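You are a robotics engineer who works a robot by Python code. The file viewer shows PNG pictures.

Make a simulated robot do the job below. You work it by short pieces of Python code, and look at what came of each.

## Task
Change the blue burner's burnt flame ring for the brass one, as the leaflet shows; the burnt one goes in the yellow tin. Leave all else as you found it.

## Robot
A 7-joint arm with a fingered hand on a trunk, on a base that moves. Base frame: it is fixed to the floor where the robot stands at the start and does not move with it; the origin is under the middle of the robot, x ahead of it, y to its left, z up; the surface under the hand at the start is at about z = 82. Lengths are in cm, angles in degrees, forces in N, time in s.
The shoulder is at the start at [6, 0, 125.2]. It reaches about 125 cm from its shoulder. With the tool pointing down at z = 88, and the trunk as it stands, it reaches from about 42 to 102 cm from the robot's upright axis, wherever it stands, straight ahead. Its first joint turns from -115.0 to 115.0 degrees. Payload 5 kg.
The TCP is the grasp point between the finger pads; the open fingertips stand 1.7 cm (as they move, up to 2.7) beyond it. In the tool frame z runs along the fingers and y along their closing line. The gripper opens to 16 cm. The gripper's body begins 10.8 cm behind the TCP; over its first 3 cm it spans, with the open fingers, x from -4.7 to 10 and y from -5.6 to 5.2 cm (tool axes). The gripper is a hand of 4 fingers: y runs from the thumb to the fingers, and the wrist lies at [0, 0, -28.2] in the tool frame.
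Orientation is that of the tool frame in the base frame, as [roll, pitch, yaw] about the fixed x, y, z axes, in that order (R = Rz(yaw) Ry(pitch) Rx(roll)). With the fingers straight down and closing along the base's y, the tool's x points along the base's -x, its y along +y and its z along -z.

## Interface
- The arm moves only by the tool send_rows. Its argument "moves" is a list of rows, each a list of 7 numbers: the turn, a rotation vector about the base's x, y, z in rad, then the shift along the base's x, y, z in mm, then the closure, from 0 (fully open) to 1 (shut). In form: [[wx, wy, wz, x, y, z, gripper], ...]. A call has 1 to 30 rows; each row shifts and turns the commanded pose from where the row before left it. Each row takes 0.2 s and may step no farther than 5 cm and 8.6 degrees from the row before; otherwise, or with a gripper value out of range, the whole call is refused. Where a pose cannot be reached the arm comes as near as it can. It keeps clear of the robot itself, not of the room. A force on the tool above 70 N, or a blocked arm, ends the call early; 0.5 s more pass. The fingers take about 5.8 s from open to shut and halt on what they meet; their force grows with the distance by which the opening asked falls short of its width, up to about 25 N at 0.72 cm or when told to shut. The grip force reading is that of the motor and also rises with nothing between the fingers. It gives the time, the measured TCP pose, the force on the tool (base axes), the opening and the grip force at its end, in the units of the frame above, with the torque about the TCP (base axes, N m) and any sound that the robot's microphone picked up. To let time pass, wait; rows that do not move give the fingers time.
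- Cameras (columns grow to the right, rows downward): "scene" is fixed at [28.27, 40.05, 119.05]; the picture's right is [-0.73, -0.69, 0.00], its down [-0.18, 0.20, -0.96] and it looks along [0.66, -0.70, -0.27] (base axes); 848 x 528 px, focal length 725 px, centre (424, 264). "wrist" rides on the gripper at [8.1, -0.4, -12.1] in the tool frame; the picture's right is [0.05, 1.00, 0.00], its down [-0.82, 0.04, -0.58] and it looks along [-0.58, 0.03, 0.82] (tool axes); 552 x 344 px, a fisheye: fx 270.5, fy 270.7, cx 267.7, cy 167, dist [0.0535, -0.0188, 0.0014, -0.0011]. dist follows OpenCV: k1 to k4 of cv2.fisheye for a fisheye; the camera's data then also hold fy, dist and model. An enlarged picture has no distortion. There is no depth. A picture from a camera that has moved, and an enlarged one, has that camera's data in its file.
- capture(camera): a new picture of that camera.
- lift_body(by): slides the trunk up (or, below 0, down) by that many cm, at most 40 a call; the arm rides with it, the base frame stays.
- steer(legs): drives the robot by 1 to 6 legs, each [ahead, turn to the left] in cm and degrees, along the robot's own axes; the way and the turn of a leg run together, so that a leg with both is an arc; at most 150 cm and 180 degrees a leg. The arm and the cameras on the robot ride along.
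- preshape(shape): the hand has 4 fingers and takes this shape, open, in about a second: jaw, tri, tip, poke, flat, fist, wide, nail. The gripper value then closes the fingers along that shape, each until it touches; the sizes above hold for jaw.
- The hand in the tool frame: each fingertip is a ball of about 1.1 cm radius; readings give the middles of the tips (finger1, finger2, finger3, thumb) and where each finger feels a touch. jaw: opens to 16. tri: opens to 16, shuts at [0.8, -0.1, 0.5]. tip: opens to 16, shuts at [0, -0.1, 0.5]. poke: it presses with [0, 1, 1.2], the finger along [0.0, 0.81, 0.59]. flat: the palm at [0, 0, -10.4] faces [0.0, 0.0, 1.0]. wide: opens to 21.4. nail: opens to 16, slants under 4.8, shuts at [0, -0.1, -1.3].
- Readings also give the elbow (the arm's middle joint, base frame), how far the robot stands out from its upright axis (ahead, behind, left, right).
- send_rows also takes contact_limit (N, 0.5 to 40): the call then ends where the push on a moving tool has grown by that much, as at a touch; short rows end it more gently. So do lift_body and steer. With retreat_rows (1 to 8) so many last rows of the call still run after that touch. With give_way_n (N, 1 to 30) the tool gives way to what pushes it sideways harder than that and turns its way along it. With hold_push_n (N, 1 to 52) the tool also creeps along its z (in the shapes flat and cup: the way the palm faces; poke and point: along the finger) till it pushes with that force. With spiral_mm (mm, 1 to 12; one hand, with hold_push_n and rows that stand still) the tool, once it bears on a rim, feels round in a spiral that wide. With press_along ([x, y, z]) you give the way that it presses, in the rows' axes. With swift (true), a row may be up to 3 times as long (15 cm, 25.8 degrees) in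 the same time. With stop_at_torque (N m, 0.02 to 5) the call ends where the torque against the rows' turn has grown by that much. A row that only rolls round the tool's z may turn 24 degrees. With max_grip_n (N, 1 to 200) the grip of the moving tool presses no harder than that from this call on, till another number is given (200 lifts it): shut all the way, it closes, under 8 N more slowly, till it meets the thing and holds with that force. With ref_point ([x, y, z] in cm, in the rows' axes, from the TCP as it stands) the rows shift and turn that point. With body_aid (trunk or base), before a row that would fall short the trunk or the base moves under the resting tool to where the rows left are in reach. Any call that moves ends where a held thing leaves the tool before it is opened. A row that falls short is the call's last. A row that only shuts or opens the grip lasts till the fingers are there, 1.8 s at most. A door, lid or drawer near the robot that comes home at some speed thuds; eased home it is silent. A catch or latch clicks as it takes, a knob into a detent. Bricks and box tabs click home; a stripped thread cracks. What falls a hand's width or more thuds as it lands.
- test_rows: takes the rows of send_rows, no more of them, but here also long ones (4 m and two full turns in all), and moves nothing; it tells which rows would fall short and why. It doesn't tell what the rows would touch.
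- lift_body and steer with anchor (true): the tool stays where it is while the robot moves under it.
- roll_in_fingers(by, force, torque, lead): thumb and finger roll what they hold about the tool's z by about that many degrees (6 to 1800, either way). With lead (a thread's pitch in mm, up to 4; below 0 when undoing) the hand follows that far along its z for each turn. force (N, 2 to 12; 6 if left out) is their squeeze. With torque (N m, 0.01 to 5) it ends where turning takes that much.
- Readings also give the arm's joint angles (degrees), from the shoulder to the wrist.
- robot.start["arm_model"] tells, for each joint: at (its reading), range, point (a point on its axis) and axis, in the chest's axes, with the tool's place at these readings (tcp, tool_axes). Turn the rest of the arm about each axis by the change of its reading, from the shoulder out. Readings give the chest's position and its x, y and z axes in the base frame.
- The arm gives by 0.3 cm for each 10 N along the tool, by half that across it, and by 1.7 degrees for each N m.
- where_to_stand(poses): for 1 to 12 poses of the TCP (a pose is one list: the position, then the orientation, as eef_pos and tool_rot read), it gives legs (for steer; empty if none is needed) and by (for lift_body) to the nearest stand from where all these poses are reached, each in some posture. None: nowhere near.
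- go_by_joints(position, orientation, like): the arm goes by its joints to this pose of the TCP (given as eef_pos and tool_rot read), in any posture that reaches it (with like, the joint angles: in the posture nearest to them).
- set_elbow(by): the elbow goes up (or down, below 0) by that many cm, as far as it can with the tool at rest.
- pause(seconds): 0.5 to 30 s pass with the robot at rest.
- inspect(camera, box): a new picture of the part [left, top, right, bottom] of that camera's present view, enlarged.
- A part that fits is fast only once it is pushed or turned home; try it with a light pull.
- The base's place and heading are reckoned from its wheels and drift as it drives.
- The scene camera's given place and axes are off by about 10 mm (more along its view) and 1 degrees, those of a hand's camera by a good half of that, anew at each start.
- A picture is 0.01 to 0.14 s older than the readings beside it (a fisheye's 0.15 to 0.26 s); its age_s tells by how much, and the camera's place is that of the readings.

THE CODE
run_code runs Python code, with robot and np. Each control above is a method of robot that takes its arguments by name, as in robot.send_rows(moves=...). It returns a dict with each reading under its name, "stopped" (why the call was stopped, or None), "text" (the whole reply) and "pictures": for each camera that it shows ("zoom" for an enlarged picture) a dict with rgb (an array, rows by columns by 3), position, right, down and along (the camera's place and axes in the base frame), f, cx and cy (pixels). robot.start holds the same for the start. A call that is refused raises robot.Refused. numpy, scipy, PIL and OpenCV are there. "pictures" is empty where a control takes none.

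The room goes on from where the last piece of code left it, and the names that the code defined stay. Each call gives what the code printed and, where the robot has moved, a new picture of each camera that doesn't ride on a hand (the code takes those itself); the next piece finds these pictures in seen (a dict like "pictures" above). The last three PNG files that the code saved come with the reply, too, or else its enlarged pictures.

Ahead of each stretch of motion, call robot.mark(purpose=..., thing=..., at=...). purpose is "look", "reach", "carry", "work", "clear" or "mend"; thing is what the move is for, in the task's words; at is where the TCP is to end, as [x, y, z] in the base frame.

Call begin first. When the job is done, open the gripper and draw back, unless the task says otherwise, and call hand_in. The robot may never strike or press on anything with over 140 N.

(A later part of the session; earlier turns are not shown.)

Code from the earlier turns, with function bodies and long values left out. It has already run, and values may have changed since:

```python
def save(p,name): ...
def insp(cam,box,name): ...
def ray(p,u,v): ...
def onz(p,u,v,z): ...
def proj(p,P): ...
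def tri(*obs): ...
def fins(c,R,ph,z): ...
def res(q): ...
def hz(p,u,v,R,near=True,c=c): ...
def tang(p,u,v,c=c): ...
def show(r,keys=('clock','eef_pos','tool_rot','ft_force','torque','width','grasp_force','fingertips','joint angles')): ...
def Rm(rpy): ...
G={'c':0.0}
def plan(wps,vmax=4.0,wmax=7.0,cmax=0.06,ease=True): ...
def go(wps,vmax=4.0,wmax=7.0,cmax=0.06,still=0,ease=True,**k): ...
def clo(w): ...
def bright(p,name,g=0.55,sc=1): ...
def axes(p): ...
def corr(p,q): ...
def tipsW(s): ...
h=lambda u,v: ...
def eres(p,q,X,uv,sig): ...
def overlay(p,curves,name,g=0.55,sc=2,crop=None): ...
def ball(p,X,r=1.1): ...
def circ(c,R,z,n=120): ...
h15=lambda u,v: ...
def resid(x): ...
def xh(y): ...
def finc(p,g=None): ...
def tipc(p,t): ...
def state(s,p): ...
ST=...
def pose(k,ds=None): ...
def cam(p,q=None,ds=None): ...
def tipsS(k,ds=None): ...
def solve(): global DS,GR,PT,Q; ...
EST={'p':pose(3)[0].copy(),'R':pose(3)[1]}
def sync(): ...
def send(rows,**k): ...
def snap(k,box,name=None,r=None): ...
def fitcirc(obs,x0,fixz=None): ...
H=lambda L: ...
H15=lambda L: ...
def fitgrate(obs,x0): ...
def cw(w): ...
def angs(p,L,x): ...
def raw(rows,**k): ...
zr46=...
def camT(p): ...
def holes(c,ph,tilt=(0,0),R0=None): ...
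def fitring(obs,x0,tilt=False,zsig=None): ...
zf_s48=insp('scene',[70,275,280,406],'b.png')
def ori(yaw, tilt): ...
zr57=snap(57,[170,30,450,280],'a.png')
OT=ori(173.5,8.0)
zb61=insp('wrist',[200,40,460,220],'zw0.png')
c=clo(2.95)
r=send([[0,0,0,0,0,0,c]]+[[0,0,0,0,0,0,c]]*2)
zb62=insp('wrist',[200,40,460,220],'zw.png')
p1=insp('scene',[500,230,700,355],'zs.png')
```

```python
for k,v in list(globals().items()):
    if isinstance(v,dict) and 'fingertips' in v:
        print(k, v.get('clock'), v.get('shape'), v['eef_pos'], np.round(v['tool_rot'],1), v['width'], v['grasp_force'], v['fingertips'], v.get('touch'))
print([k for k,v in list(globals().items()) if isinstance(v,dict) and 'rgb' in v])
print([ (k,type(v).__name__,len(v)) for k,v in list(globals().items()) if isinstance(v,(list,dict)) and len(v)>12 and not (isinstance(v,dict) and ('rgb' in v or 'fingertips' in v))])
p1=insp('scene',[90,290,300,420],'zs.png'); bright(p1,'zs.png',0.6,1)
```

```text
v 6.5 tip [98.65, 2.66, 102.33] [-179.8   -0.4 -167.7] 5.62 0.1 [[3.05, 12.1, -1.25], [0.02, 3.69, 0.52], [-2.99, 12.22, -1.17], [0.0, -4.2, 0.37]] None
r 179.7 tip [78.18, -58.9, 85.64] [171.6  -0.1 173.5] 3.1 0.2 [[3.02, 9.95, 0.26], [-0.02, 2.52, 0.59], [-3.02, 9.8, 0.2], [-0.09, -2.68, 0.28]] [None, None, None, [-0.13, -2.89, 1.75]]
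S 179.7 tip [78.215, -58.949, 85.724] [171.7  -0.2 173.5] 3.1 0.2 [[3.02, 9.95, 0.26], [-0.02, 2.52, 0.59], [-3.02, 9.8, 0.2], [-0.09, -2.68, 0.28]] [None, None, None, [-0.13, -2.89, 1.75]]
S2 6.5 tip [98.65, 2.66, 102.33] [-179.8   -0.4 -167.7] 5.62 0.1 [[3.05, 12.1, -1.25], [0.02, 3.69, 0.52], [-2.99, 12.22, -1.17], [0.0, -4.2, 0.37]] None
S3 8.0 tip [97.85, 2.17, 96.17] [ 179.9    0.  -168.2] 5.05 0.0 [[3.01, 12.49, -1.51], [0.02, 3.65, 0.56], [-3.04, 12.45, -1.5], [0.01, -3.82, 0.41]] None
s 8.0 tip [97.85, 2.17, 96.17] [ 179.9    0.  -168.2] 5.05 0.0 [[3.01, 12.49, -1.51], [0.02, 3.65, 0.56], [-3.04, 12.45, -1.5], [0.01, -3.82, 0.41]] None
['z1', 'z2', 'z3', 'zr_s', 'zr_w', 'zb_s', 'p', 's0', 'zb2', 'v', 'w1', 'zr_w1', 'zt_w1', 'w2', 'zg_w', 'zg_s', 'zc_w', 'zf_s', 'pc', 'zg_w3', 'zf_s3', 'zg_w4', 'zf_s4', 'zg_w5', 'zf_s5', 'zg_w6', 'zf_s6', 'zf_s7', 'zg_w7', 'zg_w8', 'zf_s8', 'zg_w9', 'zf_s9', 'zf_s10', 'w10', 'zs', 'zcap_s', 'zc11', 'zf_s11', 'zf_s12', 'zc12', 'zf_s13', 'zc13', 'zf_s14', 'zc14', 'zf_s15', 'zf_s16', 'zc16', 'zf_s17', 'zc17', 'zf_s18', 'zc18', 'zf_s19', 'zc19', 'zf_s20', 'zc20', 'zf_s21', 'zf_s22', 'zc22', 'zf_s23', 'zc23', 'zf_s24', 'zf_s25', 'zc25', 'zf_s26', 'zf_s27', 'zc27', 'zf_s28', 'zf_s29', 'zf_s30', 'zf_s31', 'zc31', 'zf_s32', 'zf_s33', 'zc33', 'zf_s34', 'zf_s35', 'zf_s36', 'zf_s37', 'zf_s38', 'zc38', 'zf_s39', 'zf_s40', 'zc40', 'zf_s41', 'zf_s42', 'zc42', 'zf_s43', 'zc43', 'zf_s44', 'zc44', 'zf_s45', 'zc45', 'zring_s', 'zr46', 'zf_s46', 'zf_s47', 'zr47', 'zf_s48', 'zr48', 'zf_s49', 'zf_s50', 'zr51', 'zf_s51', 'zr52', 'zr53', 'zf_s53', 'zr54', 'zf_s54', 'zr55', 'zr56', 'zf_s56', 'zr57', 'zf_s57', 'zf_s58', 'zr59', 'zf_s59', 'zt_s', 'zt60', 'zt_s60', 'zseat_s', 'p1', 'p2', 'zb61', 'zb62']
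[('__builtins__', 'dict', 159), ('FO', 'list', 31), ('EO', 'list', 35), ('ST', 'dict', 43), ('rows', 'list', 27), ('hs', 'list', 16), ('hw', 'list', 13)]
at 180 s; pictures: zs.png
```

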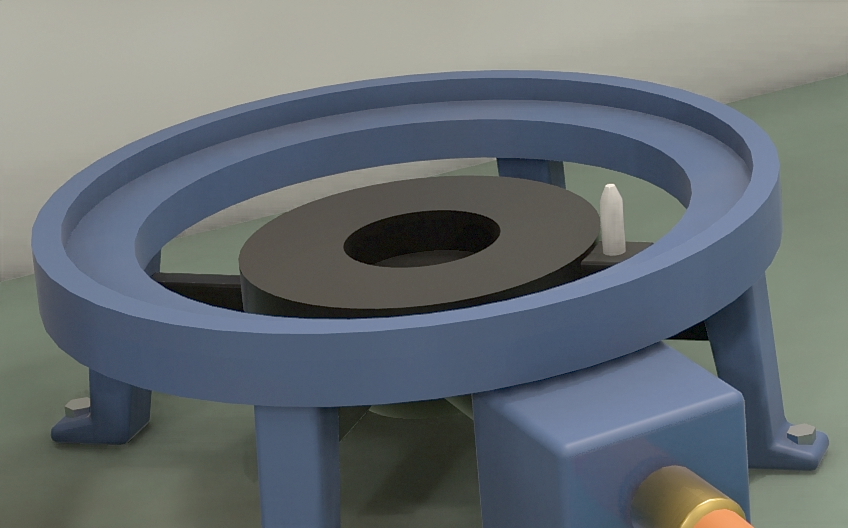

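```python
for k in ST:
    v=ST[k]
    if k>=38:
        print(k, v if not isinstance(v,dict) else {a:(np.round(b,2).tolist() if isinstance(b,(list,np.ndarray)) and a!='touch' else b) for a,b in v.items() if a in('eef_pos','tool_rot','width','grasp_force','fingertips','touch','p','R')})
bright(zr46,'a.png',0.55,2); bright(zr57,'b.png',0.55,2); bright(zf_s48,'c.png',0.6,1)
```

```text
38 {'p': [97.14, 2.3, 91.94], 'R': Rotation.from_matrix(array([[-1.  ,  0.03,  0.  ],
                            [ 0.03,  1.  , -0.05],
                            [-0.  , -0.05, -1.  ]]))}
40 {'p': [97.19, 1.7, 92.28], 'R': Rotation.from_matrix(array([[-1.  ,  0.03,  0.01],
                            [ 0.03,  0.99, -0.15],
                            [-0.01, -0.15, -0.99]]))}
42 {'p': [97.2, 0.55, 92.3], 'R': Rotation.from_matrix(array([[-1.  ,  0.04,  0.  ],
                            [ 0.04,  1.  ,  0.02],
                            [-0.  ,  0.02, -1.  ]]))}
43 {'p': [97.28, -0.04, 92.11], 'R': Rotation.from_matrix(array([[-1.  ,  0.03,  0.  ],
                            [ 0.03,  0.99,  0.16],
                            [ 0.  ,  0.16, -0.99]]))}
44 {'p': [97.08, -0.21, 91.87], 'R': Rotation.from_matrix(array([[-1.  ,  0.03,  0.  ],
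                            [ 0.03,  0.99,  0.16],
                            [ 0.  ,  0.16, -0.99]]))}
45 {'p': [97.36, 0.47, 92.2], 'R': Rotation.from_matrix(array([[-1.  ,  0.04, -0.  ],
                            [ 0.04,  1.  ,  0.03],
                            [ 0.  ,  0.03, -1.  ]]))}
46 {'p': [97.03, 1.93, 91.23], 'R': Rotation.from_matrix(array([[-1.  ,  0.03, -0.  ],
                            [ 0.03,  1.  ,  0.02],
                            [ 0.  ,  0.02, -1.  ]]))}
47 {'p': [97.06, 1.85, 89.34], 'R': Rotation.from_matrix(array([[-1.  ,  0.03, -0.  ],
                            [ 0.03,  1.  ,  0.02],
                            [ 0.  ,  0.02, -1.  ]]))}
48 {'p': [96.93, 1.73, 89.64], 'R': Rotation.from_matrix(array([[-1.  ,  0.03, -0.  ],
                            [ 0.03,  1.  ,  0.02],
                            [ 0.  ,  0.02, -1.  ]]))}
51 {'p': [94.8, 3.81, 91.61], 'R': Rotation.from_matrix(array([[-0.67, -0.74, -0.01],
                            [-0.74,  0.67,  0.01],
                            [-0.  ,  0.01, -1.  ]]))}
52 {'p': [94.98, 3.75, 89.65], 'R': Rotation.from_matrix(array([[-0.67, -0.74, -0.03],
                            [-0.74,  0.67,  0.03],
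                            [ 0.  ,  0.04, -1.  ]]))}
53 {'p': [95.02, 3.64, 89.75], 'R': Rotation.from_matrix(array([[-0.67, -0.74, -0.04],
                            [-0.74,  0.67,  0.03],
                            [ 0.  ,  0.05, -1.  ]]))}
54 {'p': [94.92, 3.64, 90.46], 'R': Rotation.from_matrix(array([[-0.67, -0.74, -0.04],
                            [-0.74,  0.67,  0.03],
                            [ 0.01,  0.05, -1.  ]]))}
55 {'p': [94.87, 3.85, 90.15], 'R': Rotation.from_matrix(array([[-0.67, -0.74, -0.03],
                            [-0.74,  0.67,  0.03],
                            [ 0.  ,  0.04, -1.  ]]))}
56 {'p': [97.39, -0.81, 91.63], 'R': Rotation.from_matrix(array([[-0.99, -0.1 , -0.01],
                            [-0.1 ,  0.99,  0.1 ],
                            [ 0.  ,  0.1 , -1.  ]]))}
57 {'p': [97.32, -1.16, 90.4], 'R': Rotation.from_matrix(array([[-0.99, -0.11,  0.09],
                            [-0.11,  0.99,  0.04],
                            [-0.09,  0.03, -1.  ]]))}
59 {'p': [97.49, -1.22, 90.36], 'R': Rotation.from_matrix(array([[-0.99, -0.1 , -0.01],
                            [-0.1 ,  0.99,  0.11],
                            [-0.01,  0.11, -0.99]]))}
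60 {'p': [78.1, -58.97, 89.01], 'R': Rotation.from_matrix(array([[-0.99,  0.11,  0.01],
                            [ 0.11,  0.98,  0.14],
                            [ 0.01,  0.14, -0.99]]))}
at 180 s; pictures: a.png, b.png, c.png
```

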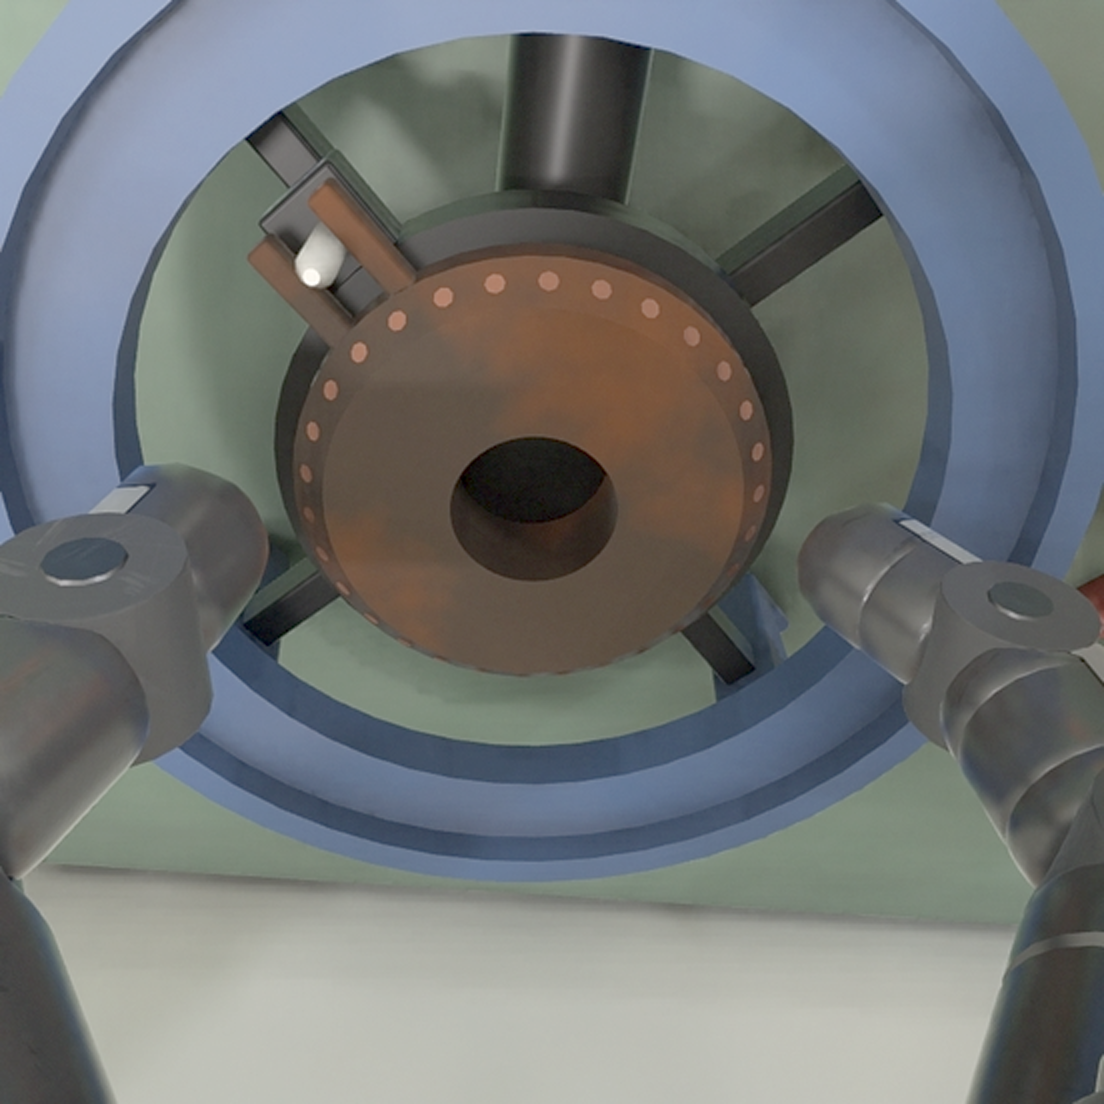

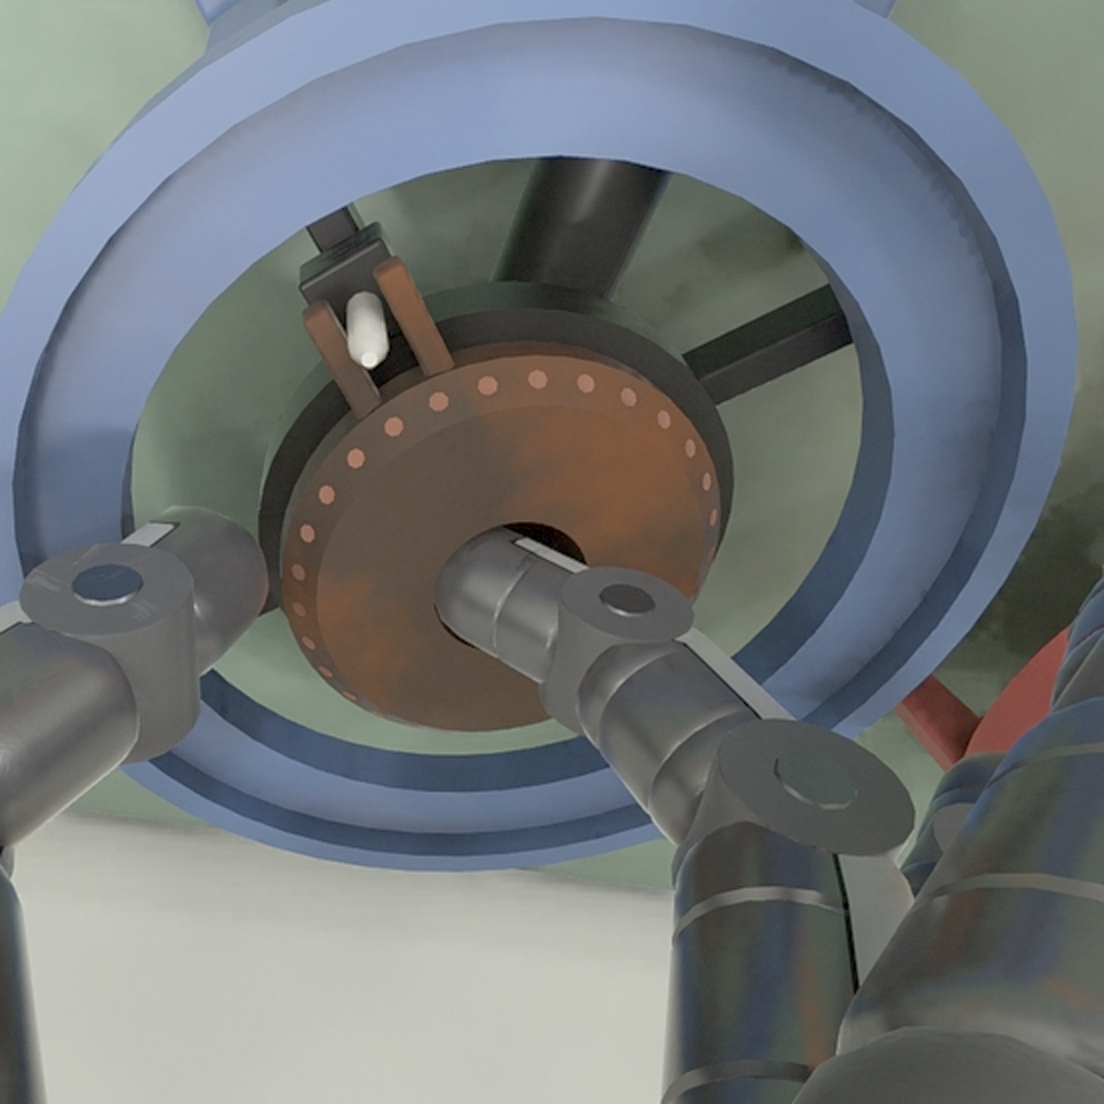

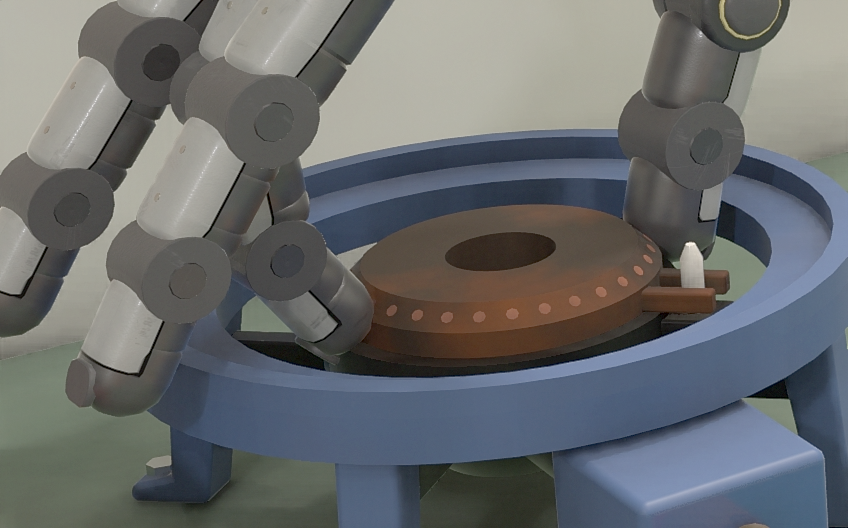

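```python
sync()
p0=np.array(EST['p'])
wps=[(p0+[0,0,2.5],OT,None),([78.6,-55.0,92.0],ori(183,5),None),([79.5,-41.07,92.0],ori(217.3,0),None)]
rows=plan(wps,vmax=3.0,wmax=7.0)
print(len(rows)); print(robot.test_rows(moves=rows)['text'])
print(np.round(np.array(rows),2))
```

```text
10
every row is in reach
fingertips at the last pose, as now bent (base frame): [[71.0, -35.0, 91.8], [77.8, -38.9, 91.4], [75.8, -31.4, 91.8], [81.0, -43.1, 91.7]]
[[-0.   -0.    0.    0.    0.   10.87  0.82]
 [-0.01 -0.    0.02  0.54  5.49 19.38  0.82]
 [-0.03  0.    0.08  1.91 19.59 18.73  0.82]
 [-0.02 -0.    0.09  1.84 21.15 13.78  0.82]
 [-0.02 -0.01  0.11  1.65 25.49  0.    0.82]
 [-0.02 -0.01  0.11  1.65 25.49  0.    0.82]
 [-0.02 -0.01  0.11  1.65 25.49  0.    0.82]
 [-0.02 -0.01  0.11  1.65 25.49  0.    0.82]
 [-0.01 -0.    0.09  1.32 20.39  0.    0.82]
 [-0.01 -0.    0.04  0.66 10.2   0.    0.82]]
at 180 s; pictures: scene
```

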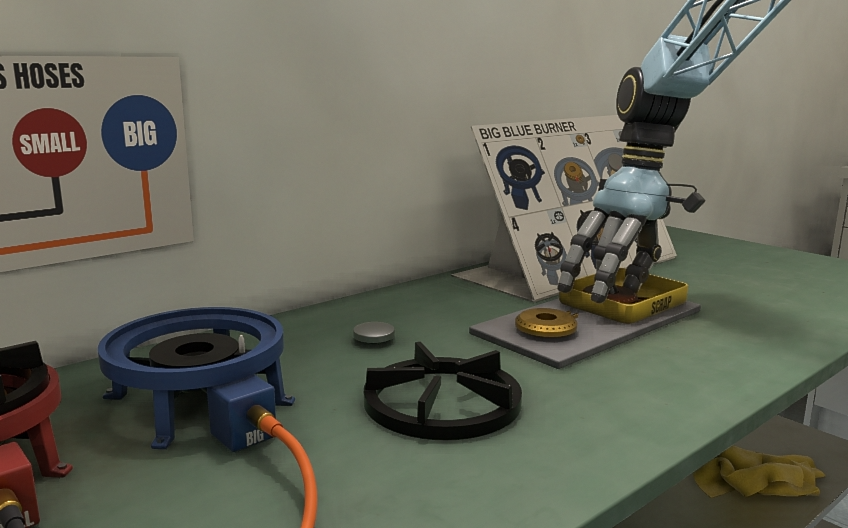

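```python
robot.mark(purpose='reach',thing='brass flame ring',at=[79.5,-41.07,92.0])
wps=[(p0+[0,0,3.3],OT,None),([78.6,-55.0,92.0],ori(183,5),None),([79.5,-41.07,92.0],ori(217.3,0),None)]
r=go(wps,vmax=2.6,wmax=7.0)
if r['stopped'] is None:
    r=robot.preshape(shape='jaw'); print(r['text']); G['c']=0.0; G['last']=r
    zb63=snap(63,[150,20,390,260],'zw.png')
    zs63=insp('scene',[470,250,700,393],'zs.png')
```

```text
clock: 182.4
eef_pos: [79.36, -41.12, 92.02]
tool_rot: [-179.9, 0.3, -142.8]
ft_force: [0.4, -0.1, 0.8]
torque: [0.03, -0.03, -0.02]
width: 3.0
grasp_force: 0.1
fingertips: [[3.03, 12.42, -1.41], [-0.02, 2.52, 0.59], [-3.06, 12.25, -1.33], [0.08, -2.71, 0.35]]
joint angles: [51.7, 54.3, 26.6, 90.1, -31.8, 43.1, -138.3]
joints allow a turn about the tool's z of: [360.0, -50.0]
stopped: None | aimed [ 79.5  -41.07  92.  ] est [ 79.46 -41.09  92.01] 

clock: 183.3
eef_pos: [79.4, -41.1, 92.0]
tool_rot: [-179.9, 0.3, -142.7]
ft_force: [-0.1, -0.1, -0.8]
torque: [-0.03, 0.0, 0.01]
width: 15.98
grasp_force: 0.1
shape: jaw
fingertips: [[3.02, 9.29, 0.62], [0.02, 8.78, 0.69], [-3.08, 9.01, 0.71], [0.04, -8.87, 0.62]]
joint angles: [51.7, 54.3, 26.6, 90.1, -31.8, 43.0, -138.3]
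elbow: [45.85, -32.37, 151.18]
trunk travel left (down, up): [-60.7, 38.3]
robot x, y, heading: [12.01, -0.05, 0.0]
stands out: [74.8, 31.0, 35.0, 50.2]
chest position: [11.9, -0.02, 125.13]
chest axes: [[1.0, 0.0007, -0.0001], [-0.0007, 1.0, 0.0001], [0.0001, -0.0001, 1.0]]
at 183 s; pictures: scene, zw.png, zs.png
```

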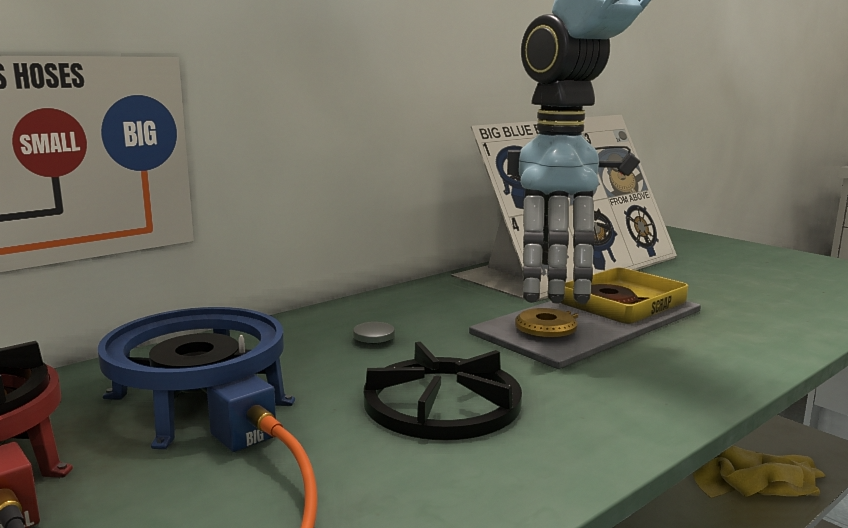

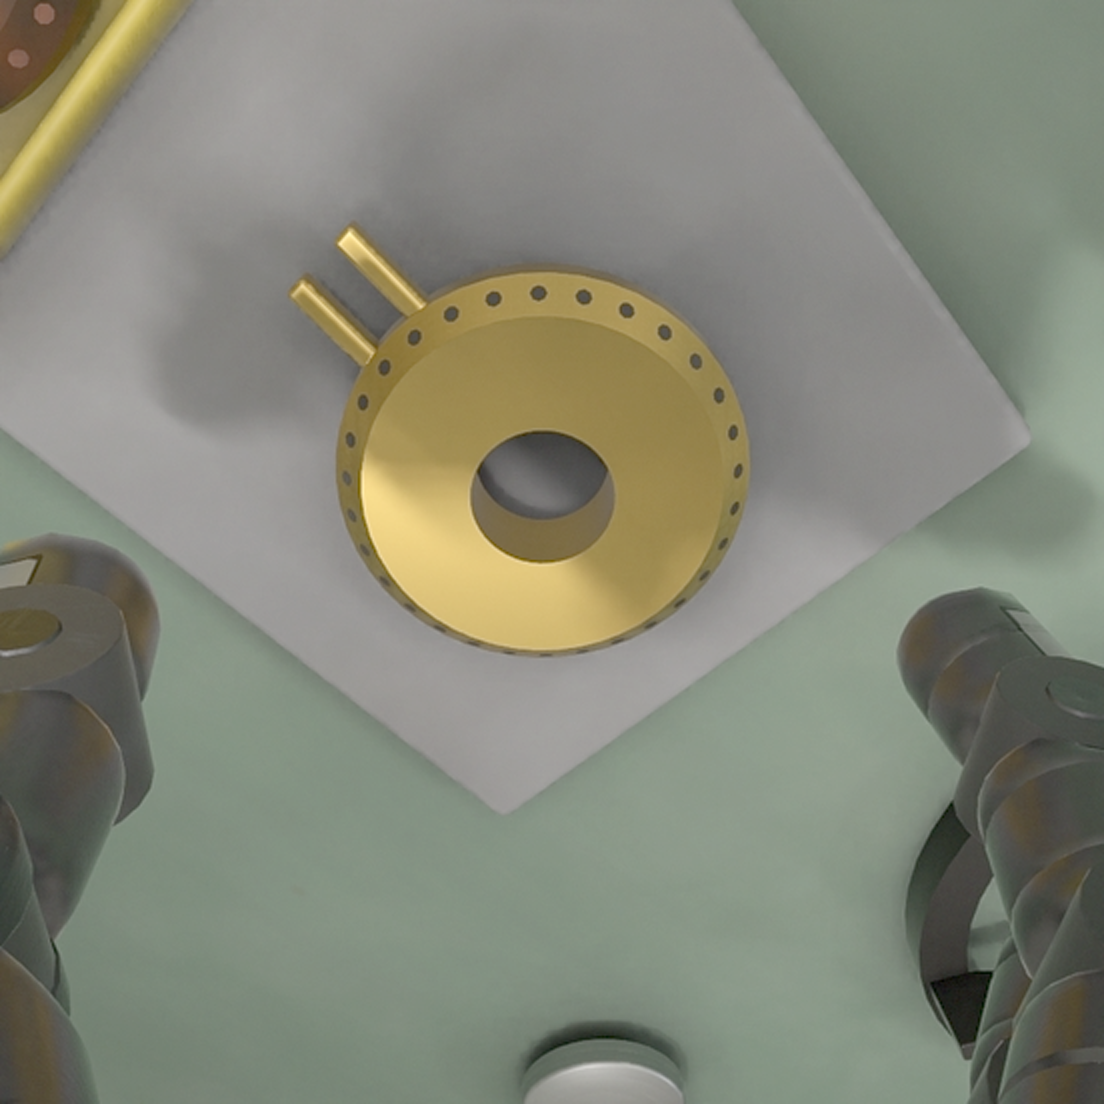

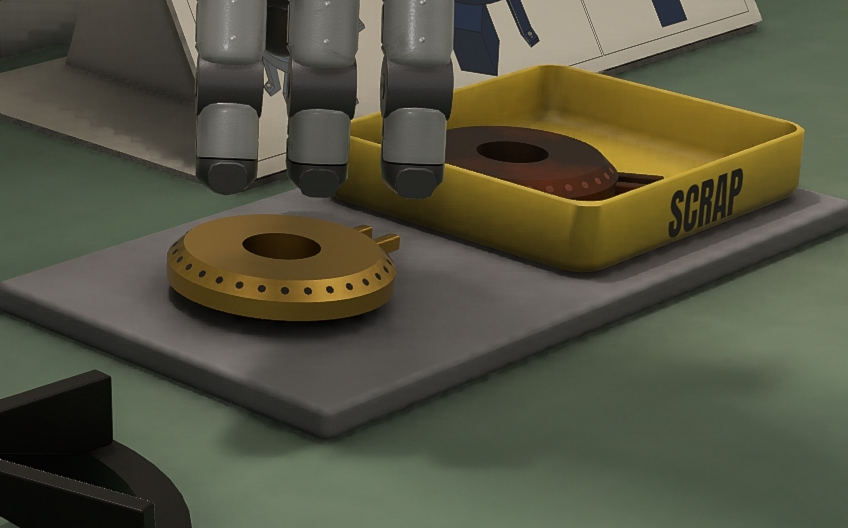

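```python
def refine(p,uvs,rad=6,dark=True):
    g=p['rgb'].astype(float)[:,:,0]
    out=[]
    for u,v in uvs:
        for it in range(3):
            u0,v0=int(round(u)),int(round(v))
            ys,xs=np.mgrid[v0-rad:v0+rad+1,u0-rad:u0+rad+1]
            w=g[ys,xs]; m=((xs-u)**2+(ys-v)**2)<=rad*rad
            lo=np.percentile(w[m],5); hi=np.percentile(w[m],70)
            ww=np.clip(((lo+hi)/2+0.15*(hi-lo)-w)/(0.3*(hi-lo)+1e-6),0,1)*m
            u=(ww*xs).sum()/ww.sum(); v=(ww*ys).sum()/ww.sum()
        out.append((u,v))
    return out
hb=H([(346,478),(350,440),(363,402),(385,367),(414,337),(451,314),(493,299),(538,293),(584,297),(627,310),(665,332),(696,361),(719,395),(733,432),(738,471),(735,508),(723,544),(705,575)])
print(np.round(np.array(refine(zb63,hb))-np.array(hb),2).T)
cb=cam(zb63)
print(fitring([(cb,hb)],[79.5,-41.07,84.8,263]))
print(fitring([(cb,hb)],[79.5,-41.07,84.8,263],tilt=True))
hs_=[(176,251),(179,259),(188,267),(202,274),(220,280),(240,285),(262,288),(285,291),(308,291),(330,290),(350,288),(367,283),(380,278),(388,271)]
print(fitring([(cb,hb),(cam(zs63),hs_)],[79.5,-41.07,84.8,263]))
for z in (84.3,84.45):
    a=onz(cb,*h(344,236),z); b=onz(cb,*h(298,287),z); a2=onz(cb,*h(418,309),z); b2=onz(cb,*h(370,359),z)
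    print(a,b,a2,b2, np.degrees(np.arctan2(*((a+b-a2-b2)[:2][::-1])))%360, np.linalg.norm(a-b))
```

```text
[[ 0.27  0.1  -0.23 -0.51 -0.01 -0.14  0.08  0.07 -0.28 -0.3  -0.3  -0.23
  -0.19 -0.2  -0.16 -0.37 -0.21 -0.55]
 [ 0.01 -0.27  0.01  0.07  0.08 -0.19 -0.21 -0.14 -0.2   0.02  0.07  0.08
   0.01  0.08 -0.11  0.08 -0.24  0.39]]
(array([ 79.52, -40.87,  85.01, 263.25,  -0.  ,  -0.  ]), 0.37)
(array([ 79.52, -40.87,  85.02, 263.14,  -0.39,  -0.15]), 0.3)
(array([ 79.48, -40.85,  84.92, 263.91,  -0.  ,  -0.  ]), 3.23)
[ 78.22 -46.71  84.3 ] [ 79.52 -46.86  84.3 ] [ 78.4 -44.9  84.3] [ 79.78 -45.05  84.3 ] 263.1203478254768 1.3173003664294742
[ 78.17 -46.71  84.45] [ 79.47 -46.86  84.45] [ 78.36 -44.91  84.45] [ 79.72 -45.07  84.45] 263.12034782547664 1.307701385899411
at 183 s; pictures: none, as the robot has not moved
```

```python
sync()
OB=ori(217.3,0)
robot.mark(purpose='reach',thing='brass flame ring',at=[79.5,-40.88,85.1])
r=go([([79.5,-40.88,85.9],OB,clo(9.6))],vmax=1.2,cmax=0.037)
r=go([([79.5,-40.88,84.85],OB,None)],vmax=0.25,contact_limit=3.5)
zb64=snap(64,[150,40,390,280],'zw.png')
zs64=insp('scene',[490,280,610,355],'zs.png'); bright(zs64,'zs.png',0.7,1)
```

```text
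clock: 186.4
eef_pos: [79.48, -40.81, 85.81]
tool_rot: [-179.9, 0.3, -142.7]
ft_force: [-0.6, -1.0, -0.6]
torque: [0.0, 0.0, 0.02]
width: 9.9
grasp_force: 0.1
fingertips: [[2.95, 5.92, 0.64], [-0.02, 5.91, 0.53], [-2.97, 5.87, 0.64], [-0.04, -6.22, 0.36]]
joint angles: [50.0, 59.2, 24.3, 89.1, -33.7, 39.0, -136.8]
joints allow a turn about the tool's z of: [360.0, -50.0]
stopped: None | aimed [ 79.5  -40.88  85.9 ] est [ 79.49 -40.86  85.87] 

clock: 188.1
eef_pos: [79.35, -40.79, 85.07]
tool_rot: [-180.0, 0.3, -142.7]
ft_force: [0.2, -0.2, 0.7]
torque: [0.01, 0.01, 0.02]
width: 9.6
grasp_force: 0.0
fingertips: [[2.99, 5.81, 0.59], [0.04, 5.86, 0.64], [-2.99, 5.79, 0.63], [0.01, -6.11, 0.42]]
touch: [[3.37, 6.06, 1.78], -, -, -]
joint angles: [49.9, 59.8, 24.1, 88.8, -33.9, 38.7, -136.8]
joints allow a turn about the tool's z of: [360.0, -50.0]
stopped in row 6: the force on the tool changed by as much as was asked; the commanded pose now lies on the row's line, as far along as the tool got
stopped: stopped in row 6: the force on the tool changed by as much as was asked; the commanded pose now lies on the row's line, as far along as the tool got | aimed [ 79.5  -40.88  84.85] est [ 79.35 -40.79  85.07]
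at 188 s; pictures: scene, zw.png, zs.png
```

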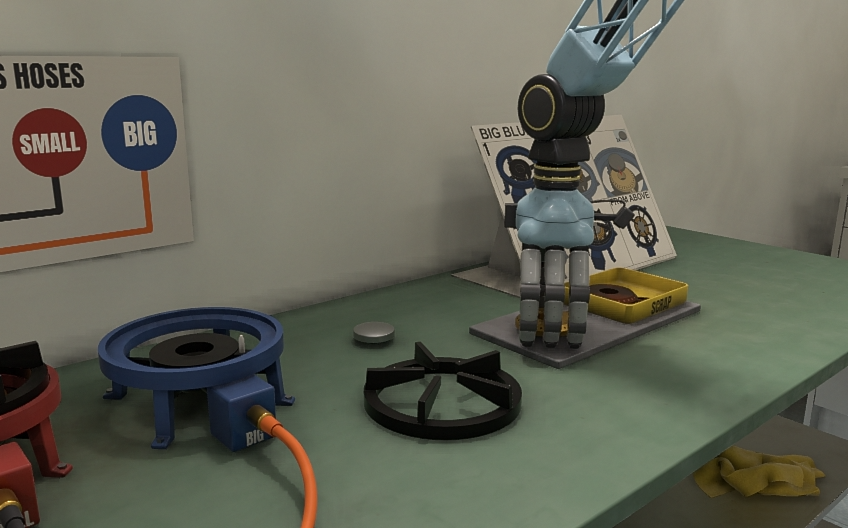

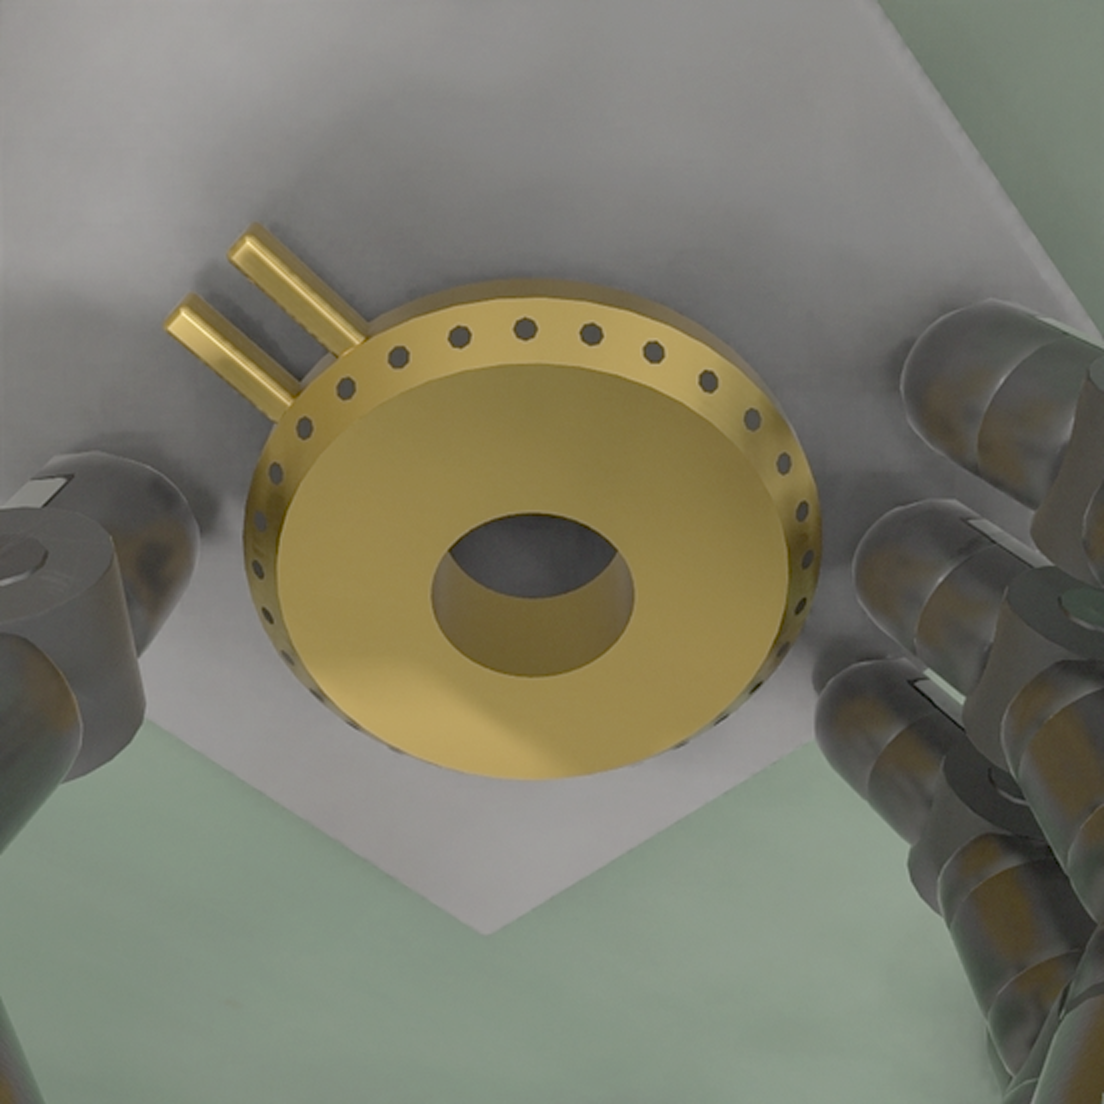

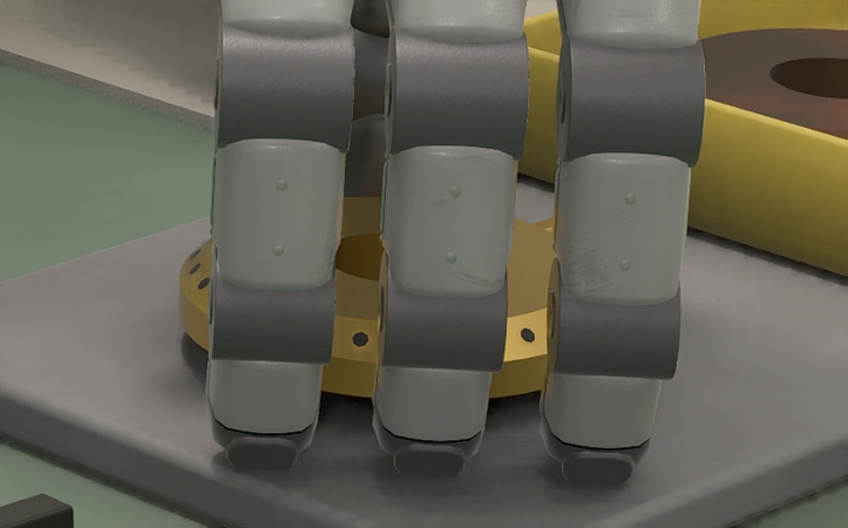

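```python
def ring_in_tool(p,k,uv2,x0,rad=7):
    uv=refine(p,H(uv2),rad=rad)
    c=cam(p); x,e=fitring([(c,uv)],x0,tilt=True)
    P,R=ST[k]['p'],ST[k]['R']
    return x,e,np.round(R.inv().apply(x[:3]-np.array(P)),2)
UV=[(276,472),(304,428),(346,388),(399,357),(460,336),(525,328),(591,334),(653,352),(708,381),(752,419),(784,463),(802,510)]
print(ring_in_tool(zb64,64,UV,[79.5,-40.88,85,263]))
print(ST[64]['p'], ST[64]['R'].as_euler('xyz',degrees=True))
```

```text
(array([ 79.54, -40.86,  85.06, 263.17,  -0.22,  -0.52]), 0.11, array([-0.17, -0.07, -0.01]))
[ 79.36 -40.91  85.05] [-179.95    0.29 -142.68]
at 188 s; pictures: none, as the robot has not moved
```

```python
robot.mark(purpose='reach',thing='brass flame ring',at=[79.5,-40.85,85.12])
c0=G['c']
c=clo(5.5)
r=send([[0,0,0,1.0,0.6,0.7,c0+0.03],[0,0,0,0,0,0,c],[0,0,0,0,0,0,c],[0,0,0,0,0,0,c]],max_grip_n=20)
zb65=snap(65,[150,40,390,280],'zw.png')
print(ring_in_tool(zb65,65,UV,[79.5,-40.88,85,263],rad=9))
```

```text
clock: 190.1
eef_pos: [79.45, -40.72, 85.11]
tool_rot: [-180.0, 0.3, -142.7]
ft_force: [0.0, 0.9, -0.2]
mean force: [-0.14, -0.24, 0.06]
torque: [0.02, 0.01, 0.03]
width: 6.87
grasp_force: 20.2
fingertips: [[2.97, 4.03, 0.63], [-0.03, 5.08, 0.71], [-3.01, 4.24, 0.58], [0.03, -4.78, 0.35]]
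touch: [[2.56, 3.31, 0.66], [-0.01, 4.25, 0.73], [-2.59, 3.53, 0.62], [-0.04, -3.79, 0.52]]
joint angles: [49.8, 59.8, 24.1, 88.8, -33.9, 38.7, -136.8]
joints allow a turn about the tool's z of: [360.0, -50.0]
stopped: None | aimed [ 79.45 -40.73  85.14] est [ 79.45 -40.73  85.13] 

(array([ 78.  , -43.76,  89.99, 260.  ,  74.34, -28.17]), 5.83, array([ 2.94, -1.61, -4.94]))
at 190 s; pictures: scene, zw.png
```

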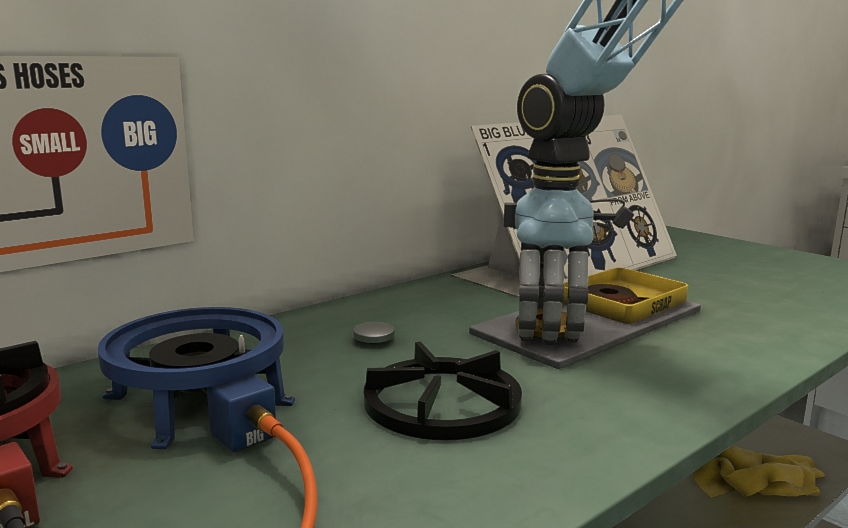

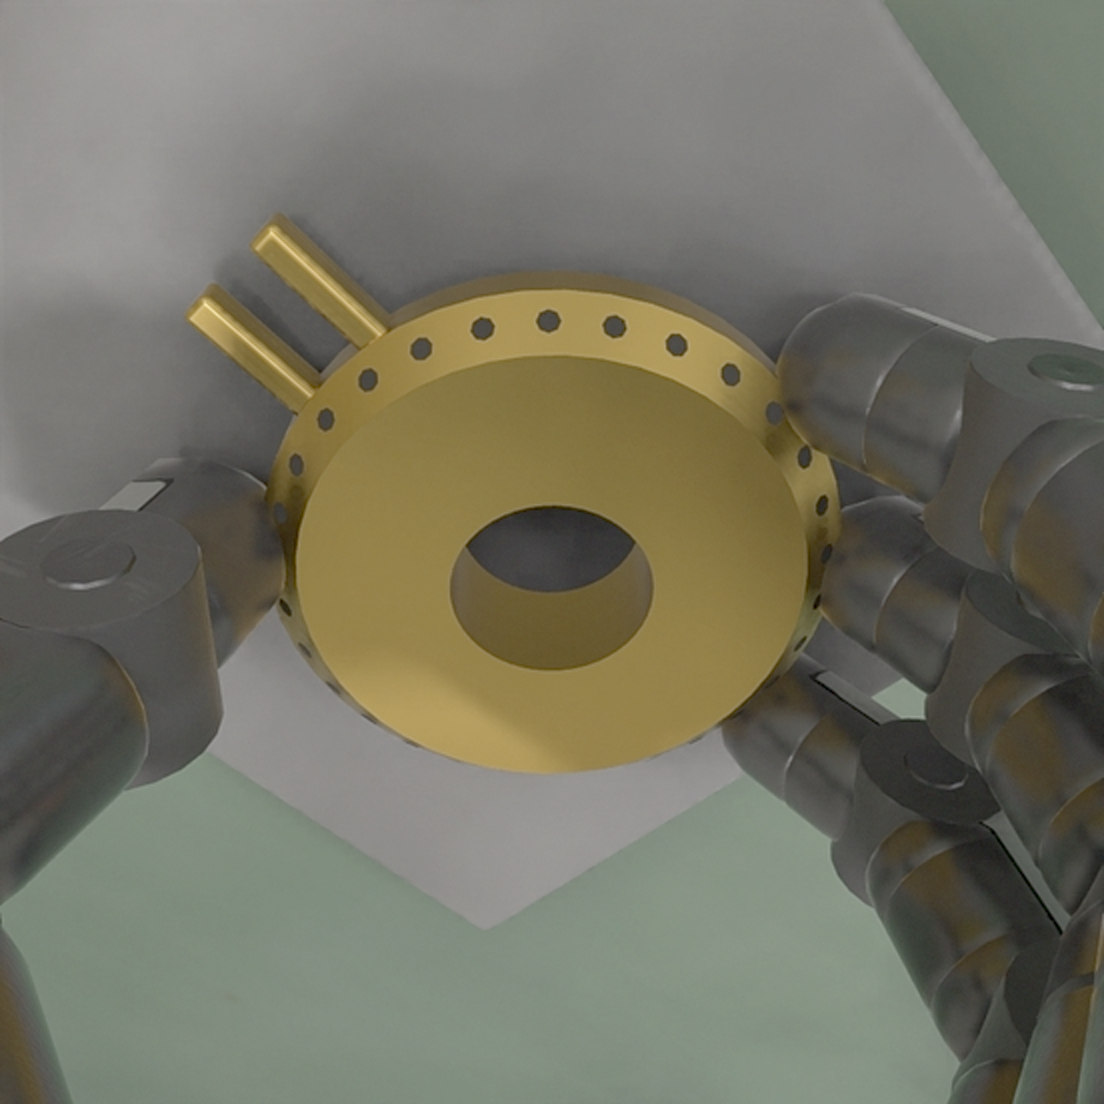

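```python
UV=[(296,464),(325,419),(367,380),(421,349),(482,328),(548,321),(614,326),(676,345),(730,374)]
x,e,RB=ring_in_tool(zb65,65,UV,[79.5,-40.88,85,263]); print(x,e,RB)
sync()
SEAT=np.array([97.07,1.85])
yaw_s=217.3-(x[3]-218.9); OS=ori(yaw_s,0)
off=Rm(OS).apply(RB) if hasattr(Rm(OS),'apply') else Rm(OS)@RB
ph=[SEAT[0]-off[0],SEAT[1]-off[1],92.4]; print(yaw_s,ph)
p0=np.array(EST['p'])
robot.mark(purpose='carry',thing='brass flame ring',at=[float(v) for v in ph])
wps=[(p0+[0,0,2.5],OB,None),([82.5,-33.5,93.5],ori(209,0),None),([ph[0]-1.2,ph[1]-3,94.2],OS,None),(ph,OS,None)]
rows=plan(wps,vmax=2.6,wmax=6.0); print(len(rows), robot.test_rows(moves=rows)['text'])
r=send(rows)
zb66=snap(66,[150,40,390,280],'zw.png')
zs66=insp('scene',[110,280,290,393],'zs.png'); bright(zs66,'zs.png',0.7,1)
```

```text
[ 77.6  -40.87  86.78 272.59  26.45 -62.48] 5.02 [ 1.53  0.93 -1.72]
163.6110283446183 [np.float64(98.27542767639899), np.float64(0.5260875720156917), 92.4]
21 every row is in reach
fingertips at the last pose, as now bent (base frame): [[96.5, 5.3, 91.8], [99.7, 5.5, 91.7], [102.4, 3.8, 91.8], [97.0, -4.0, 92.0]]
clock: 194.9
eef_pos: [98.32, 0.53, 92.42]
tool_rot: [179.9, 0.0, 163.9]
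ft_force: [-1.0, 0.1, -2.4]
torque: [0.0, -0.02, 0.01]
width: 6.87
grasp_force: 20.3
fingertips: [[2.97, 4.03, 0.63], [-0.04, 5.03, 0.71], [-3.01, 4.24, 0.58], [0.03, -4.78, 0.35]]
touch: [[2.62, 3.27, 0.56], [0.01, 4.32, 0.67], [-2.61, 3.4, 0.58], [-0.08, -3.97, 0.55]]
joint angles: [7.9, 57.3, 13.8, 77.1, -15.7, 47.4, -63.4]
joints allow a turn about the tool's z of: [280.0, -130.0]
stopped: None | aimed [98.28  0.53 92.4 ] est [98.29  0.53 92.41]
at 195 s; pictures: scene, zw.png, zs.png
```

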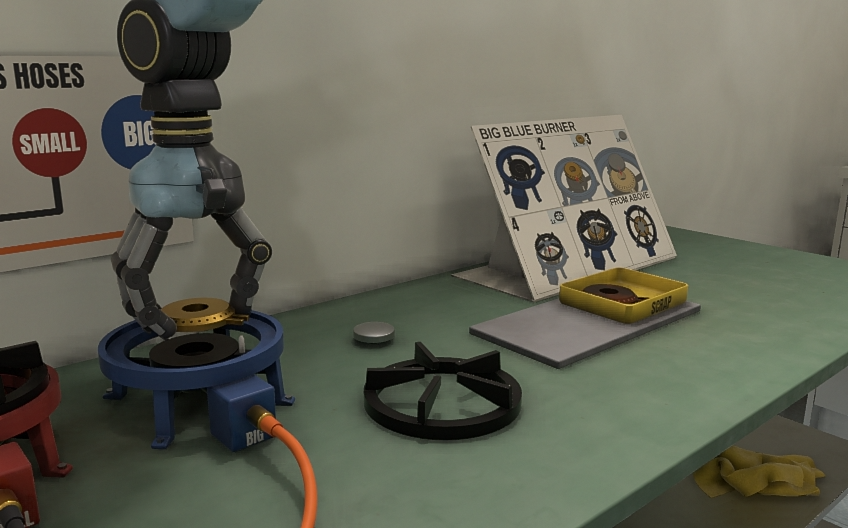

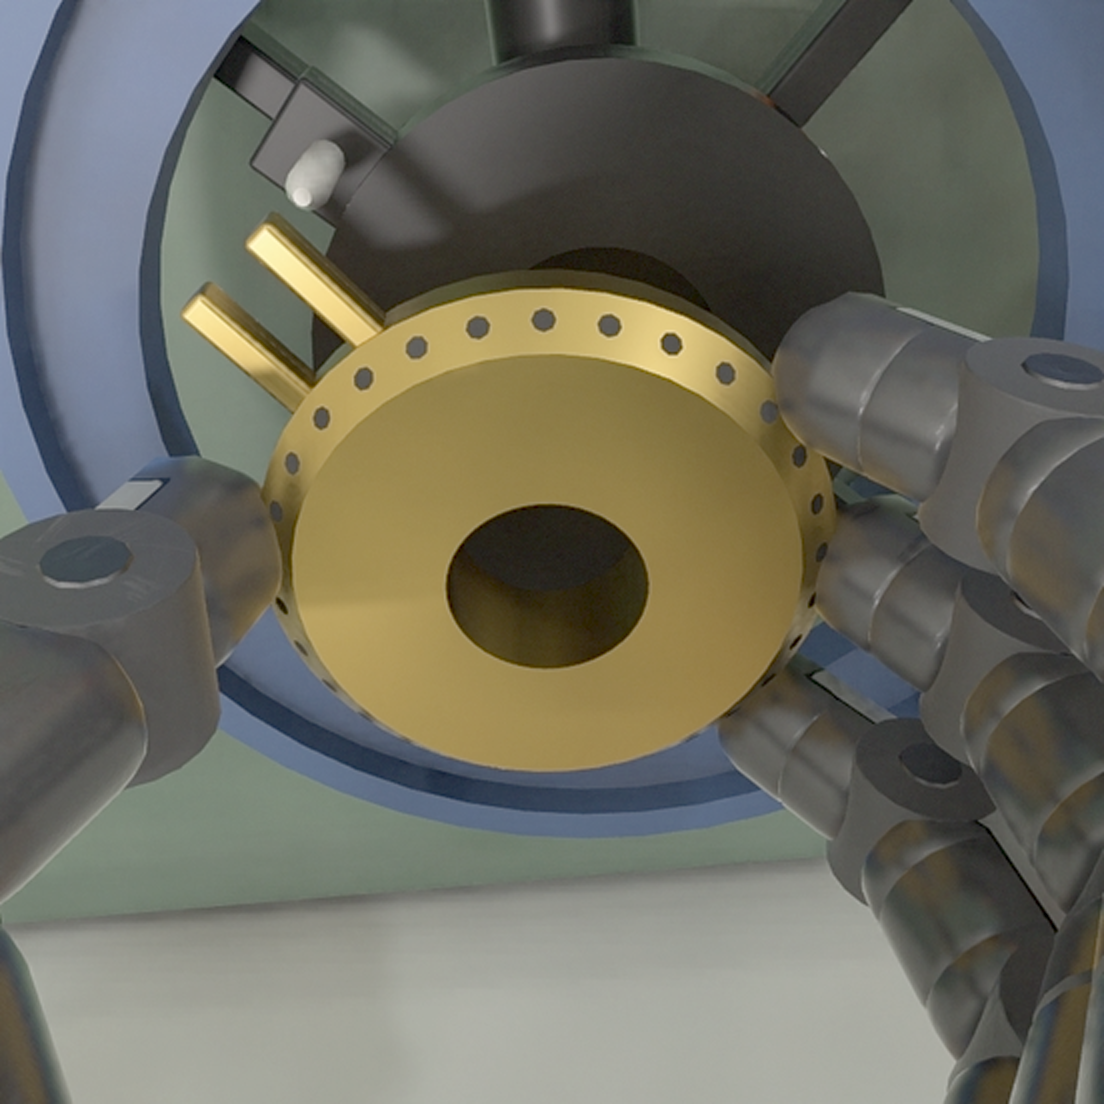

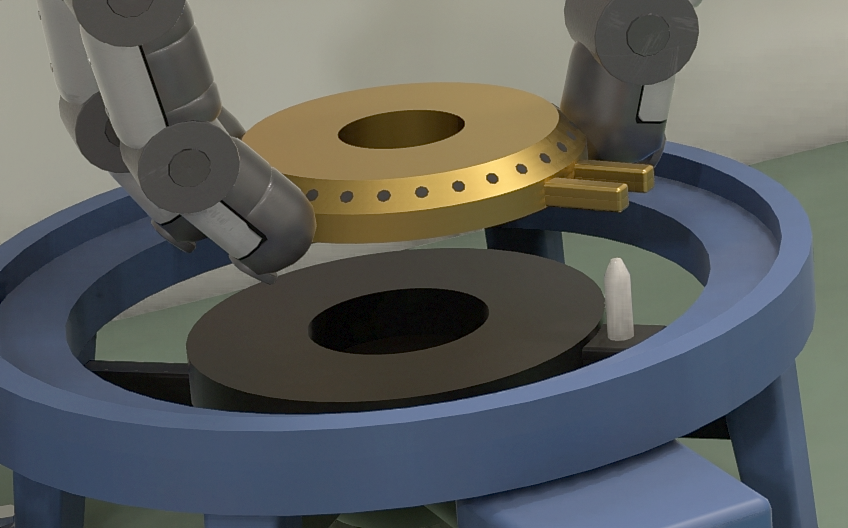

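```python
from scipy.optimize import least_squares
from scipy.spatial.transform import Rotation as Rot
c64=cam(zb64)
UV64=[(276,472),(304,428),(346,388),(399,357),(460,336),(525,328),(591,334),(653,352),(708,381),(752,419),(784,463),(802,510)]
for uv in refine(zb64,H(UV64),7):
    P=onz(c64,*uv,85.06); d=P[:2]-[79.54,-40.86]; print(round(np.degrees(np.arctan2(d[1],d[0]))%360-263.17,1),round(np.linalg.norm(d),2),end=' | ')
print()
def fitring2(c,uvs,angs,x0):
    def f(x):
        R=Rot.from_euler('xy',x[4:6],degrees=True)
        a=np.radians(np.array(angs)+x[3])
        P=R.apply(np.c_[3.95*np.cos(a),3.95*np.sin(a),0*a])+x[:3]
        return (np.array([proj(c,q) for q in P])[:,:2]-np.array(uvs)).ravel()
    s=least_squares(f,list(x0)+[0,0]); return np.round(s.x,3),round(float(np.sqrt(np.mean(s.fun**2))),2)
UV66=[(292,463),(321,418),(363,378),(416,347),(477,326),(543,319),(609,324),(672,343),(725,373),(769,411),(799,455),(817,503),(821,551)]
uv=refine(zb66,H(UV66),7); print(np.round(np.array(uv)*2-UV66,1).T)
```

```text
18.2 3.95 | 6.1 3.95 | -6.0 3.95 | -18.0 3.95 | -30.0 3.96 | -42.0 3.96 | -54.0 3.96 | -65.9 3.96 | -77.8 3.96 | -89.7 3.96 | -101.6 3.96 | -113.7 3.95 | 
[[-0.7 -0.3 -0.3 -0.3  0.  -0.3 -0.4 -1.4 -0.2  1.1 -0.4 -0.7 -0.2]
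 [-0.1 -0.5 -0.1 -0.3  0.6  0.1  0.6  0.2 -0.2 -0.6 -0.   0.4  0.4]]
at 195 s; pictures: none, as the robot has not moved
```

```python
ANG=[18-12*i for i in range(13)]
c66=cam(zb66)
x66,e=fitring2(c66,uv,ANG,[98.3,0.6,92.3,209]); print(x66,e)
RB=ST[66]['R'].inv().apply(x66[:3]-np.array(ST[66]['p'])); print('in tool',RB, ST[66]['p'],ST[66]['R'].as_euler('xyz',degrees=True))
zq66=insp('wrist',[205,45,345,165],'q.png'); 
for k in zb66:
    if k not in zq66: zq66[k]=zb66[k]
print([k for k in zb66 if k!='rgb'])
bright(zq66,'q.png',0.5,2); print(zq66['rgb'].shape)
```

```text
[ 37655.01  -5363.91 -79027.04    140.19    -51.3      68.17] 71.38
in tool [-37579.53   5236.85  79117.17] [98.31  0.53 92.42] [179.98  -0.01 163.89]
['position', 'right', 'down', 'along', 'f', 'cx', 'cy', 'age_s', 'st']
(552, 552, 3)
at 195 s; pictures: q.png
```

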